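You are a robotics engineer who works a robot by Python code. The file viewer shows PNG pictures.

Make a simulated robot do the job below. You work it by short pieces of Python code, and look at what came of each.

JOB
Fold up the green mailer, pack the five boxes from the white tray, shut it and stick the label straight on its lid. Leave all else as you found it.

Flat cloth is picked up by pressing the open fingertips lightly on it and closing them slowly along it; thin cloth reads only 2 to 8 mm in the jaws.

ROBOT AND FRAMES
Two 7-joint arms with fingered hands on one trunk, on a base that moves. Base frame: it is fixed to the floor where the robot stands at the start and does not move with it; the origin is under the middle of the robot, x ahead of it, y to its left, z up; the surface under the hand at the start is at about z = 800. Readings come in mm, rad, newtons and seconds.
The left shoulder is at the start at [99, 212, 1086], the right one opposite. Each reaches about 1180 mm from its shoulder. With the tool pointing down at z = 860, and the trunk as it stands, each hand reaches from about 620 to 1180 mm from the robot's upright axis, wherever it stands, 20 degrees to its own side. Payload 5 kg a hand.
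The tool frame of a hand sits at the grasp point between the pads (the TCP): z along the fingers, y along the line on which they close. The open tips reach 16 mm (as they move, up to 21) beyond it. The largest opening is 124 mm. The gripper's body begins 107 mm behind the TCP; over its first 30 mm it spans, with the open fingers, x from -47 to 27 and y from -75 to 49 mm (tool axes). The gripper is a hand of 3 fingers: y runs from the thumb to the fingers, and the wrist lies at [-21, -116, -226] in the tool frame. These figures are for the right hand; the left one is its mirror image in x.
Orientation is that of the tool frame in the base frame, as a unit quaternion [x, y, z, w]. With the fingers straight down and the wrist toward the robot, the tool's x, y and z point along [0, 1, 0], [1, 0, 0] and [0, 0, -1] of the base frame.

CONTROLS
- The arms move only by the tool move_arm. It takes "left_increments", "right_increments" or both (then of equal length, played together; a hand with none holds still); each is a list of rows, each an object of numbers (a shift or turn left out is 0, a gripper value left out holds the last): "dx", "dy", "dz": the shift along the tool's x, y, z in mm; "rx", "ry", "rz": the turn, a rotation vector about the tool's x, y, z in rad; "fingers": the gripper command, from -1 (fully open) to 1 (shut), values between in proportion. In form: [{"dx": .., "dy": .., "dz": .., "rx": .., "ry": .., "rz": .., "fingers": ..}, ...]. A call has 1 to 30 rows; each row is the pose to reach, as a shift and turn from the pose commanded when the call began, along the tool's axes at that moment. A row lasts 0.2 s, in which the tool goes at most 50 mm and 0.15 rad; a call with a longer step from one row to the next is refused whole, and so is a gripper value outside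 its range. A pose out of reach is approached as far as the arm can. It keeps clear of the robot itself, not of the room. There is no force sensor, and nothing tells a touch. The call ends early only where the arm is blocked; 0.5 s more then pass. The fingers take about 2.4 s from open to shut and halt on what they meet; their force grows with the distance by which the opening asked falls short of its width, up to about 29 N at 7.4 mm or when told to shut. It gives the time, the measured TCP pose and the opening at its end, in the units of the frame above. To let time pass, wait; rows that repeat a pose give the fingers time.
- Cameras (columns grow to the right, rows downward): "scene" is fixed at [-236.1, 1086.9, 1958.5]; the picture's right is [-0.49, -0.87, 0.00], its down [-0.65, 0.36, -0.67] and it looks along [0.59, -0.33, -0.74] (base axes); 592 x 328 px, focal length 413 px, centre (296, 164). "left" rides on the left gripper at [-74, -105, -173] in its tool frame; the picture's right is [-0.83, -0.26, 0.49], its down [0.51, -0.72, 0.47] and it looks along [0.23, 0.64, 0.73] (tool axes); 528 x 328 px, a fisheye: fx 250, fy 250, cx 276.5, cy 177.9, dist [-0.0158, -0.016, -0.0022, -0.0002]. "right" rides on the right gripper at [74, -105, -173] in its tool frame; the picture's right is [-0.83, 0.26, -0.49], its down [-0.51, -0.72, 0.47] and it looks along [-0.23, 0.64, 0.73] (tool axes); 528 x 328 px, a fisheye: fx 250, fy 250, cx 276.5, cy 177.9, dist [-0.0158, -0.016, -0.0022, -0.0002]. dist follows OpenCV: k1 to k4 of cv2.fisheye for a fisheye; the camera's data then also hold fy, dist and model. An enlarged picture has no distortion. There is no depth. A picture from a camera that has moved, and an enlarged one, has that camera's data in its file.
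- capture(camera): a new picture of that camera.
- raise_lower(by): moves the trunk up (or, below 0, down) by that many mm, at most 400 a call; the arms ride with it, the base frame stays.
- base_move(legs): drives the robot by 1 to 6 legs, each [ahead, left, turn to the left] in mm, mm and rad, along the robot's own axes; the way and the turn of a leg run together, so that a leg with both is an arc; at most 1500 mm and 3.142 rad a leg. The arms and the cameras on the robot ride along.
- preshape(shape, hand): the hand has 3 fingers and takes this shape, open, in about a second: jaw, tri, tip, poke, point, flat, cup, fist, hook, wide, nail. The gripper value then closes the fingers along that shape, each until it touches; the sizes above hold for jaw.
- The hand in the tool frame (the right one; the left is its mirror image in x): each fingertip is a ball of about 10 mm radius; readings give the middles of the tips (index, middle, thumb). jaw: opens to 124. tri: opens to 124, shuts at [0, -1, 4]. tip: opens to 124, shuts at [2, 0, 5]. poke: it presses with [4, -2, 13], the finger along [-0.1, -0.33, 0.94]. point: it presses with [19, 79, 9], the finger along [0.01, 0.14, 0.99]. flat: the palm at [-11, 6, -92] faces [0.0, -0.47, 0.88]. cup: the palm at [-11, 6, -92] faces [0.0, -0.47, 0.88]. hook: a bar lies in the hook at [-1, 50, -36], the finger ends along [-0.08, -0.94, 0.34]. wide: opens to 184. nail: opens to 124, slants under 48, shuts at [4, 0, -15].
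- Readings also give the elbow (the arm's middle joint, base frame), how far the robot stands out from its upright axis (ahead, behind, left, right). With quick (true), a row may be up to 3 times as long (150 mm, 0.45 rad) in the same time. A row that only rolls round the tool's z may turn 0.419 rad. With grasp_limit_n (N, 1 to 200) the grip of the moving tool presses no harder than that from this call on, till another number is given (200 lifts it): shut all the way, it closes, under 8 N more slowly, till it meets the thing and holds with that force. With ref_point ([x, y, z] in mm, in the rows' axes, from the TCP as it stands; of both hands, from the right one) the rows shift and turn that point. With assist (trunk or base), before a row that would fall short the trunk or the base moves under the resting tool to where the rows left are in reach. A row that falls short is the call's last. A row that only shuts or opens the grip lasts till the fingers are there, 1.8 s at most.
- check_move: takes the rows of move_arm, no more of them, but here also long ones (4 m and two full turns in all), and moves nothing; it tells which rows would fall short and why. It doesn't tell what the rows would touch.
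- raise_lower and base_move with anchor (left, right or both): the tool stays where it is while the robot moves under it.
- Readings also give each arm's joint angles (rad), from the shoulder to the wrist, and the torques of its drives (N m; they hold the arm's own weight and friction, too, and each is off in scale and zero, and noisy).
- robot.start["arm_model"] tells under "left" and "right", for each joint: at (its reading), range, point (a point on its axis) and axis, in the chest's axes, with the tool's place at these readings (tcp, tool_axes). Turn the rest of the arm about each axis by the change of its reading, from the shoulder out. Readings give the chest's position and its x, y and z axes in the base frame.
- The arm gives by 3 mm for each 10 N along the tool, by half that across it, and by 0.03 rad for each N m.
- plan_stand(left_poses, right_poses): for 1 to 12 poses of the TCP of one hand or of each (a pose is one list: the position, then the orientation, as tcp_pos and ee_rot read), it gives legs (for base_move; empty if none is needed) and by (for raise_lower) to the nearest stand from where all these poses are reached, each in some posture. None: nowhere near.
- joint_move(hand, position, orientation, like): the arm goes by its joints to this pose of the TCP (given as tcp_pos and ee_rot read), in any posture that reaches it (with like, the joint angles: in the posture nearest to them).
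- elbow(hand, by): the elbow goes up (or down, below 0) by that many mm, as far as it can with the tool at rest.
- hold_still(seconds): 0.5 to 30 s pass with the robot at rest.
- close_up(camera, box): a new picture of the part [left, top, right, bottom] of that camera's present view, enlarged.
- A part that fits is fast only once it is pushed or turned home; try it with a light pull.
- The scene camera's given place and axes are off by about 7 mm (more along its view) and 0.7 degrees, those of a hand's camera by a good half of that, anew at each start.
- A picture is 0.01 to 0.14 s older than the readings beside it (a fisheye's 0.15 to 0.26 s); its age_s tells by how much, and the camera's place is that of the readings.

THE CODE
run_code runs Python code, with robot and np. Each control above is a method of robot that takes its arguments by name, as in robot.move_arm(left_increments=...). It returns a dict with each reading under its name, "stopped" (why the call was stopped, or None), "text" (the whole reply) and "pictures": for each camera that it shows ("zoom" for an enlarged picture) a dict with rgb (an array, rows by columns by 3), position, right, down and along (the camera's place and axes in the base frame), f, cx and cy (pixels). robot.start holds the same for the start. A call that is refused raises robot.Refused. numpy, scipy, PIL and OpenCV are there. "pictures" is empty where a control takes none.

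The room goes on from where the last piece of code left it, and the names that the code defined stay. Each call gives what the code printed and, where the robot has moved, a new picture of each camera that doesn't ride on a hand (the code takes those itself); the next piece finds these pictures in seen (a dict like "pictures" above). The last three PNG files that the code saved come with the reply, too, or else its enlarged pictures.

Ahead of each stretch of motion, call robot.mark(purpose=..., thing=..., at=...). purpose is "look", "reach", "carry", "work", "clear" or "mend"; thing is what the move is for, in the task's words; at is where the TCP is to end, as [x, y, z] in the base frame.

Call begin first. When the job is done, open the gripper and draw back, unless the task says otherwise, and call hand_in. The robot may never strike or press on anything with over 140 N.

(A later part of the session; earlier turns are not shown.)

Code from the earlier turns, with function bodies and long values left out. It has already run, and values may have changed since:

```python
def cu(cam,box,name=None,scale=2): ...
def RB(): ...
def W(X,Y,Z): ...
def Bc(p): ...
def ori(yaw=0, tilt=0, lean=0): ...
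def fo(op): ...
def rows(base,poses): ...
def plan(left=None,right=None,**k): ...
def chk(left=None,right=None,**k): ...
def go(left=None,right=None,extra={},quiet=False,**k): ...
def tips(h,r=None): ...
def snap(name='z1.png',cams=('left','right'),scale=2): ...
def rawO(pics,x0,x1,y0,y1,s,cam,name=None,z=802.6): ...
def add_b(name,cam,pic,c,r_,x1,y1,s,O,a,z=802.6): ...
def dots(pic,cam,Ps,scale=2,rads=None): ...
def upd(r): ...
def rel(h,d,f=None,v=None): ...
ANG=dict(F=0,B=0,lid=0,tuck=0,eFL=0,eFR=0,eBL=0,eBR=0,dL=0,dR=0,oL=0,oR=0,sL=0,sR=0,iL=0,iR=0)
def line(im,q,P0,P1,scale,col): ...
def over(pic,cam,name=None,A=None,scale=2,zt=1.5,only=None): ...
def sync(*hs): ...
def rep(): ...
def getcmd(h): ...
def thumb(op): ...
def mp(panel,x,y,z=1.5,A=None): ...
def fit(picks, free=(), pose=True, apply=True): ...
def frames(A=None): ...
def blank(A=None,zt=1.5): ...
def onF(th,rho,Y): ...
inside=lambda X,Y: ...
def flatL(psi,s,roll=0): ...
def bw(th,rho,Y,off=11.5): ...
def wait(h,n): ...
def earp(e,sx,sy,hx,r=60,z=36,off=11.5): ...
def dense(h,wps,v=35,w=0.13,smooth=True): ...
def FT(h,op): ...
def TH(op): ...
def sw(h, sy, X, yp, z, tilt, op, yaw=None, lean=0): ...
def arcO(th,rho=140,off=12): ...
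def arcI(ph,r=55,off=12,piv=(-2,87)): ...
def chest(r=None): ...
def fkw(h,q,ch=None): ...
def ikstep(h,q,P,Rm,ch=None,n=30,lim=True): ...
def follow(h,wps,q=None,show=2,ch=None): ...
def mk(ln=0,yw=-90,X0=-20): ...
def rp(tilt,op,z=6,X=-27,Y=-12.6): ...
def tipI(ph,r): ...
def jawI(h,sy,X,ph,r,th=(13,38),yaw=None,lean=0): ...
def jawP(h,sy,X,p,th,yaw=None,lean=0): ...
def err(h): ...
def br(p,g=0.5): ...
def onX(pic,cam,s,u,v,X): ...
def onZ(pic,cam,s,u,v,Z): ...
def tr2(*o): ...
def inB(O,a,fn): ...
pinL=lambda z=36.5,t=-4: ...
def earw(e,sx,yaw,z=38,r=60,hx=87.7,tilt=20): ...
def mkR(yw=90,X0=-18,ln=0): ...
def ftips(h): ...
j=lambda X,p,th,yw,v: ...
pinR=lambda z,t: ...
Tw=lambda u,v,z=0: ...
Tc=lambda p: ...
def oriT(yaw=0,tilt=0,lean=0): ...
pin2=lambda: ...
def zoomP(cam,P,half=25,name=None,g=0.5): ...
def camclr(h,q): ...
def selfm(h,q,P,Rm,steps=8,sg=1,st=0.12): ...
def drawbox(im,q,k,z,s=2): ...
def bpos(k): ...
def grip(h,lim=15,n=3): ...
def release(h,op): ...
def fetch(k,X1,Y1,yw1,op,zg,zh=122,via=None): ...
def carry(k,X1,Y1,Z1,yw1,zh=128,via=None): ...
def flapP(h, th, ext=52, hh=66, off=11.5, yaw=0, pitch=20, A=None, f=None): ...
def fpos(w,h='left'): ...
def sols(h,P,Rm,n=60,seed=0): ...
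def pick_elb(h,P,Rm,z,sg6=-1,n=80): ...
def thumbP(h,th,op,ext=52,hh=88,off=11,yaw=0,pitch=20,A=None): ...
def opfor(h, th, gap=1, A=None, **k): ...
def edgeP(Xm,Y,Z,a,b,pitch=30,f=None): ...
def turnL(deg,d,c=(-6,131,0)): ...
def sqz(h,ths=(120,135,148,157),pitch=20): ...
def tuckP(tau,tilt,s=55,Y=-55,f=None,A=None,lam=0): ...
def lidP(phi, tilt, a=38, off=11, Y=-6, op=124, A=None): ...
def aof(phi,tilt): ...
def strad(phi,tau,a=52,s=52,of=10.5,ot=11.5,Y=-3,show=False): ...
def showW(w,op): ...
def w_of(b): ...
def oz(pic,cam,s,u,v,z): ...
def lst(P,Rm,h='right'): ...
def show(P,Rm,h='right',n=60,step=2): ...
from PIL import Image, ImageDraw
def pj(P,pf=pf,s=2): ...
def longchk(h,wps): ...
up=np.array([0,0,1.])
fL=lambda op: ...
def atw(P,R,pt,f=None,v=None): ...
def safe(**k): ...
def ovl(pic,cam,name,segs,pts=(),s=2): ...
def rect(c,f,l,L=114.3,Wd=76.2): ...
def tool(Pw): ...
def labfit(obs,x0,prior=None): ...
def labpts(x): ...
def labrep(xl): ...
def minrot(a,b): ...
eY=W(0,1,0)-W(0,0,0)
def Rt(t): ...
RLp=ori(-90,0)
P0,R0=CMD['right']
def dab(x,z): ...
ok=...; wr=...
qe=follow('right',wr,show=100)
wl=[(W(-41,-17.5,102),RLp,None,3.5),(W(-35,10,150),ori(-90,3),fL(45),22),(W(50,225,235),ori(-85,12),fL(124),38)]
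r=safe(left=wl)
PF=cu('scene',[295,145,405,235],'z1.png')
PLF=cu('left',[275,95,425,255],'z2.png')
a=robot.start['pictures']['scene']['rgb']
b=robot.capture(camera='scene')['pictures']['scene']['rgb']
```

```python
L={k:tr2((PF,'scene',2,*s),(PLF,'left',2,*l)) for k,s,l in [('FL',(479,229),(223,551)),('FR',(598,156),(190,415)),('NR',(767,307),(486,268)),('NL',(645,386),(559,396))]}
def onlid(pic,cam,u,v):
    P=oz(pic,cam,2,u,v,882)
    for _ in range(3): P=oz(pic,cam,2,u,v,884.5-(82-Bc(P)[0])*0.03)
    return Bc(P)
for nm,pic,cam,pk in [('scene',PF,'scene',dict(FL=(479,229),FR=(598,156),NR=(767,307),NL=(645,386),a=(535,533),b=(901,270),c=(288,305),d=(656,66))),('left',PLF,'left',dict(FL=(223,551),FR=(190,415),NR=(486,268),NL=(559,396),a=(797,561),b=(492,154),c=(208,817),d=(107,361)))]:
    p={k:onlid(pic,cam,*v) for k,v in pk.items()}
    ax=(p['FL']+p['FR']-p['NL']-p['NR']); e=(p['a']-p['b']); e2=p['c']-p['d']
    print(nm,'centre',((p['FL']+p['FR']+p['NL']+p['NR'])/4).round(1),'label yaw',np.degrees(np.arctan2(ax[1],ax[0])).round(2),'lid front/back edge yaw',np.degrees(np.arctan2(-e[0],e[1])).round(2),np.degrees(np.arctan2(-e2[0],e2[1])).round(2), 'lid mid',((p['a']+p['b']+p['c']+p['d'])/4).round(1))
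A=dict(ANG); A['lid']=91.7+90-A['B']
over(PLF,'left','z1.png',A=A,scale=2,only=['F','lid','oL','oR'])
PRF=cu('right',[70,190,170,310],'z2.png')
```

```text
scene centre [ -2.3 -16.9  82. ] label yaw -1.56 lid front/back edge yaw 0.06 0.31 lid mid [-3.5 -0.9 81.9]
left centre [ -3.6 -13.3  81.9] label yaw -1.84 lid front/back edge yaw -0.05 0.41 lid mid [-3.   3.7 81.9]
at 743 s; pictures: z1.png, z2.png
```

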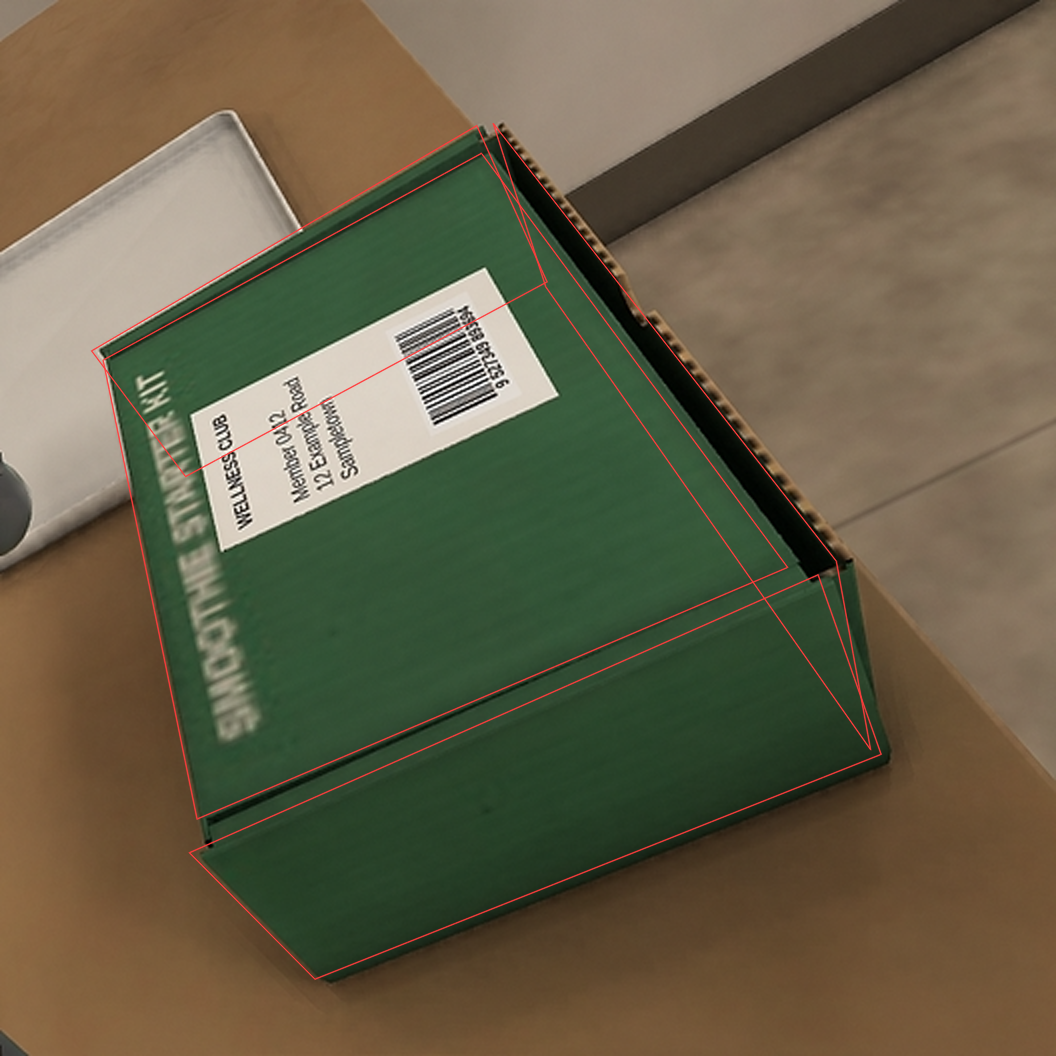

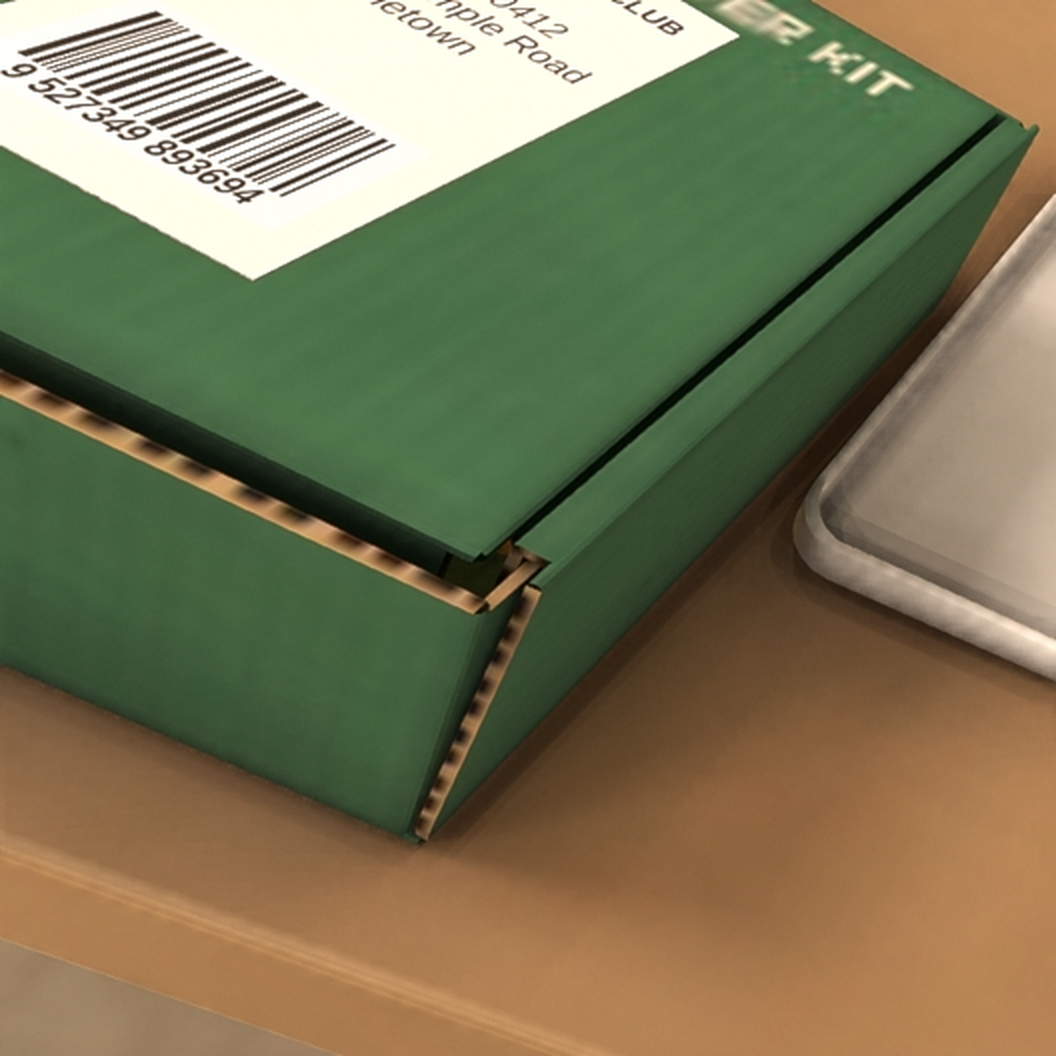

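```python
r2=robot.hold_still(seconds=4)
PF2=cu('scene',[295,145,405,235],'z1.png')
d=np.abs(PF2['rgb'].astype(float)-PF['rgb'].astype(float)).mean(2)[20:328,125:470]
print(d.mean(),np.percentile(d,99.5), r2['left_opening'], r2['right_opening'])
```

```text
0.9804316456490368 8.333333333333334 124.4 118.5
at 747 s; pictures: scene, z1.png
```

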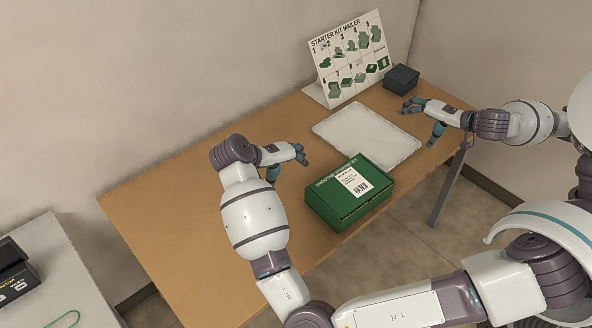

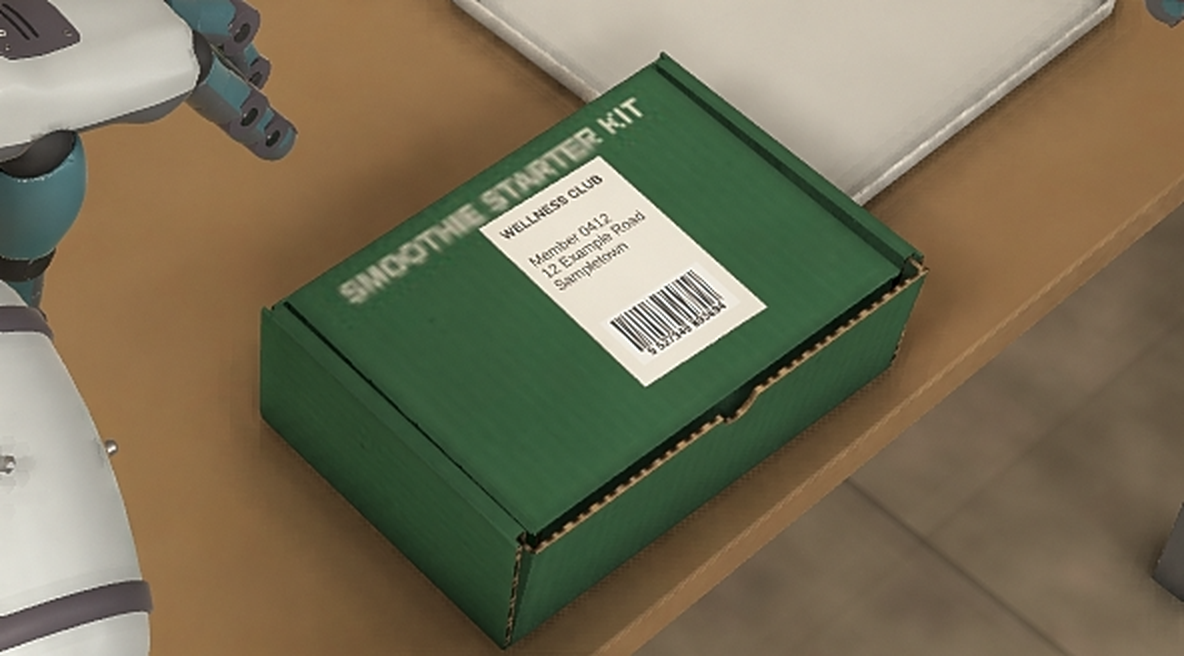

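Request:
hand_in()

```text
Handed in.
```

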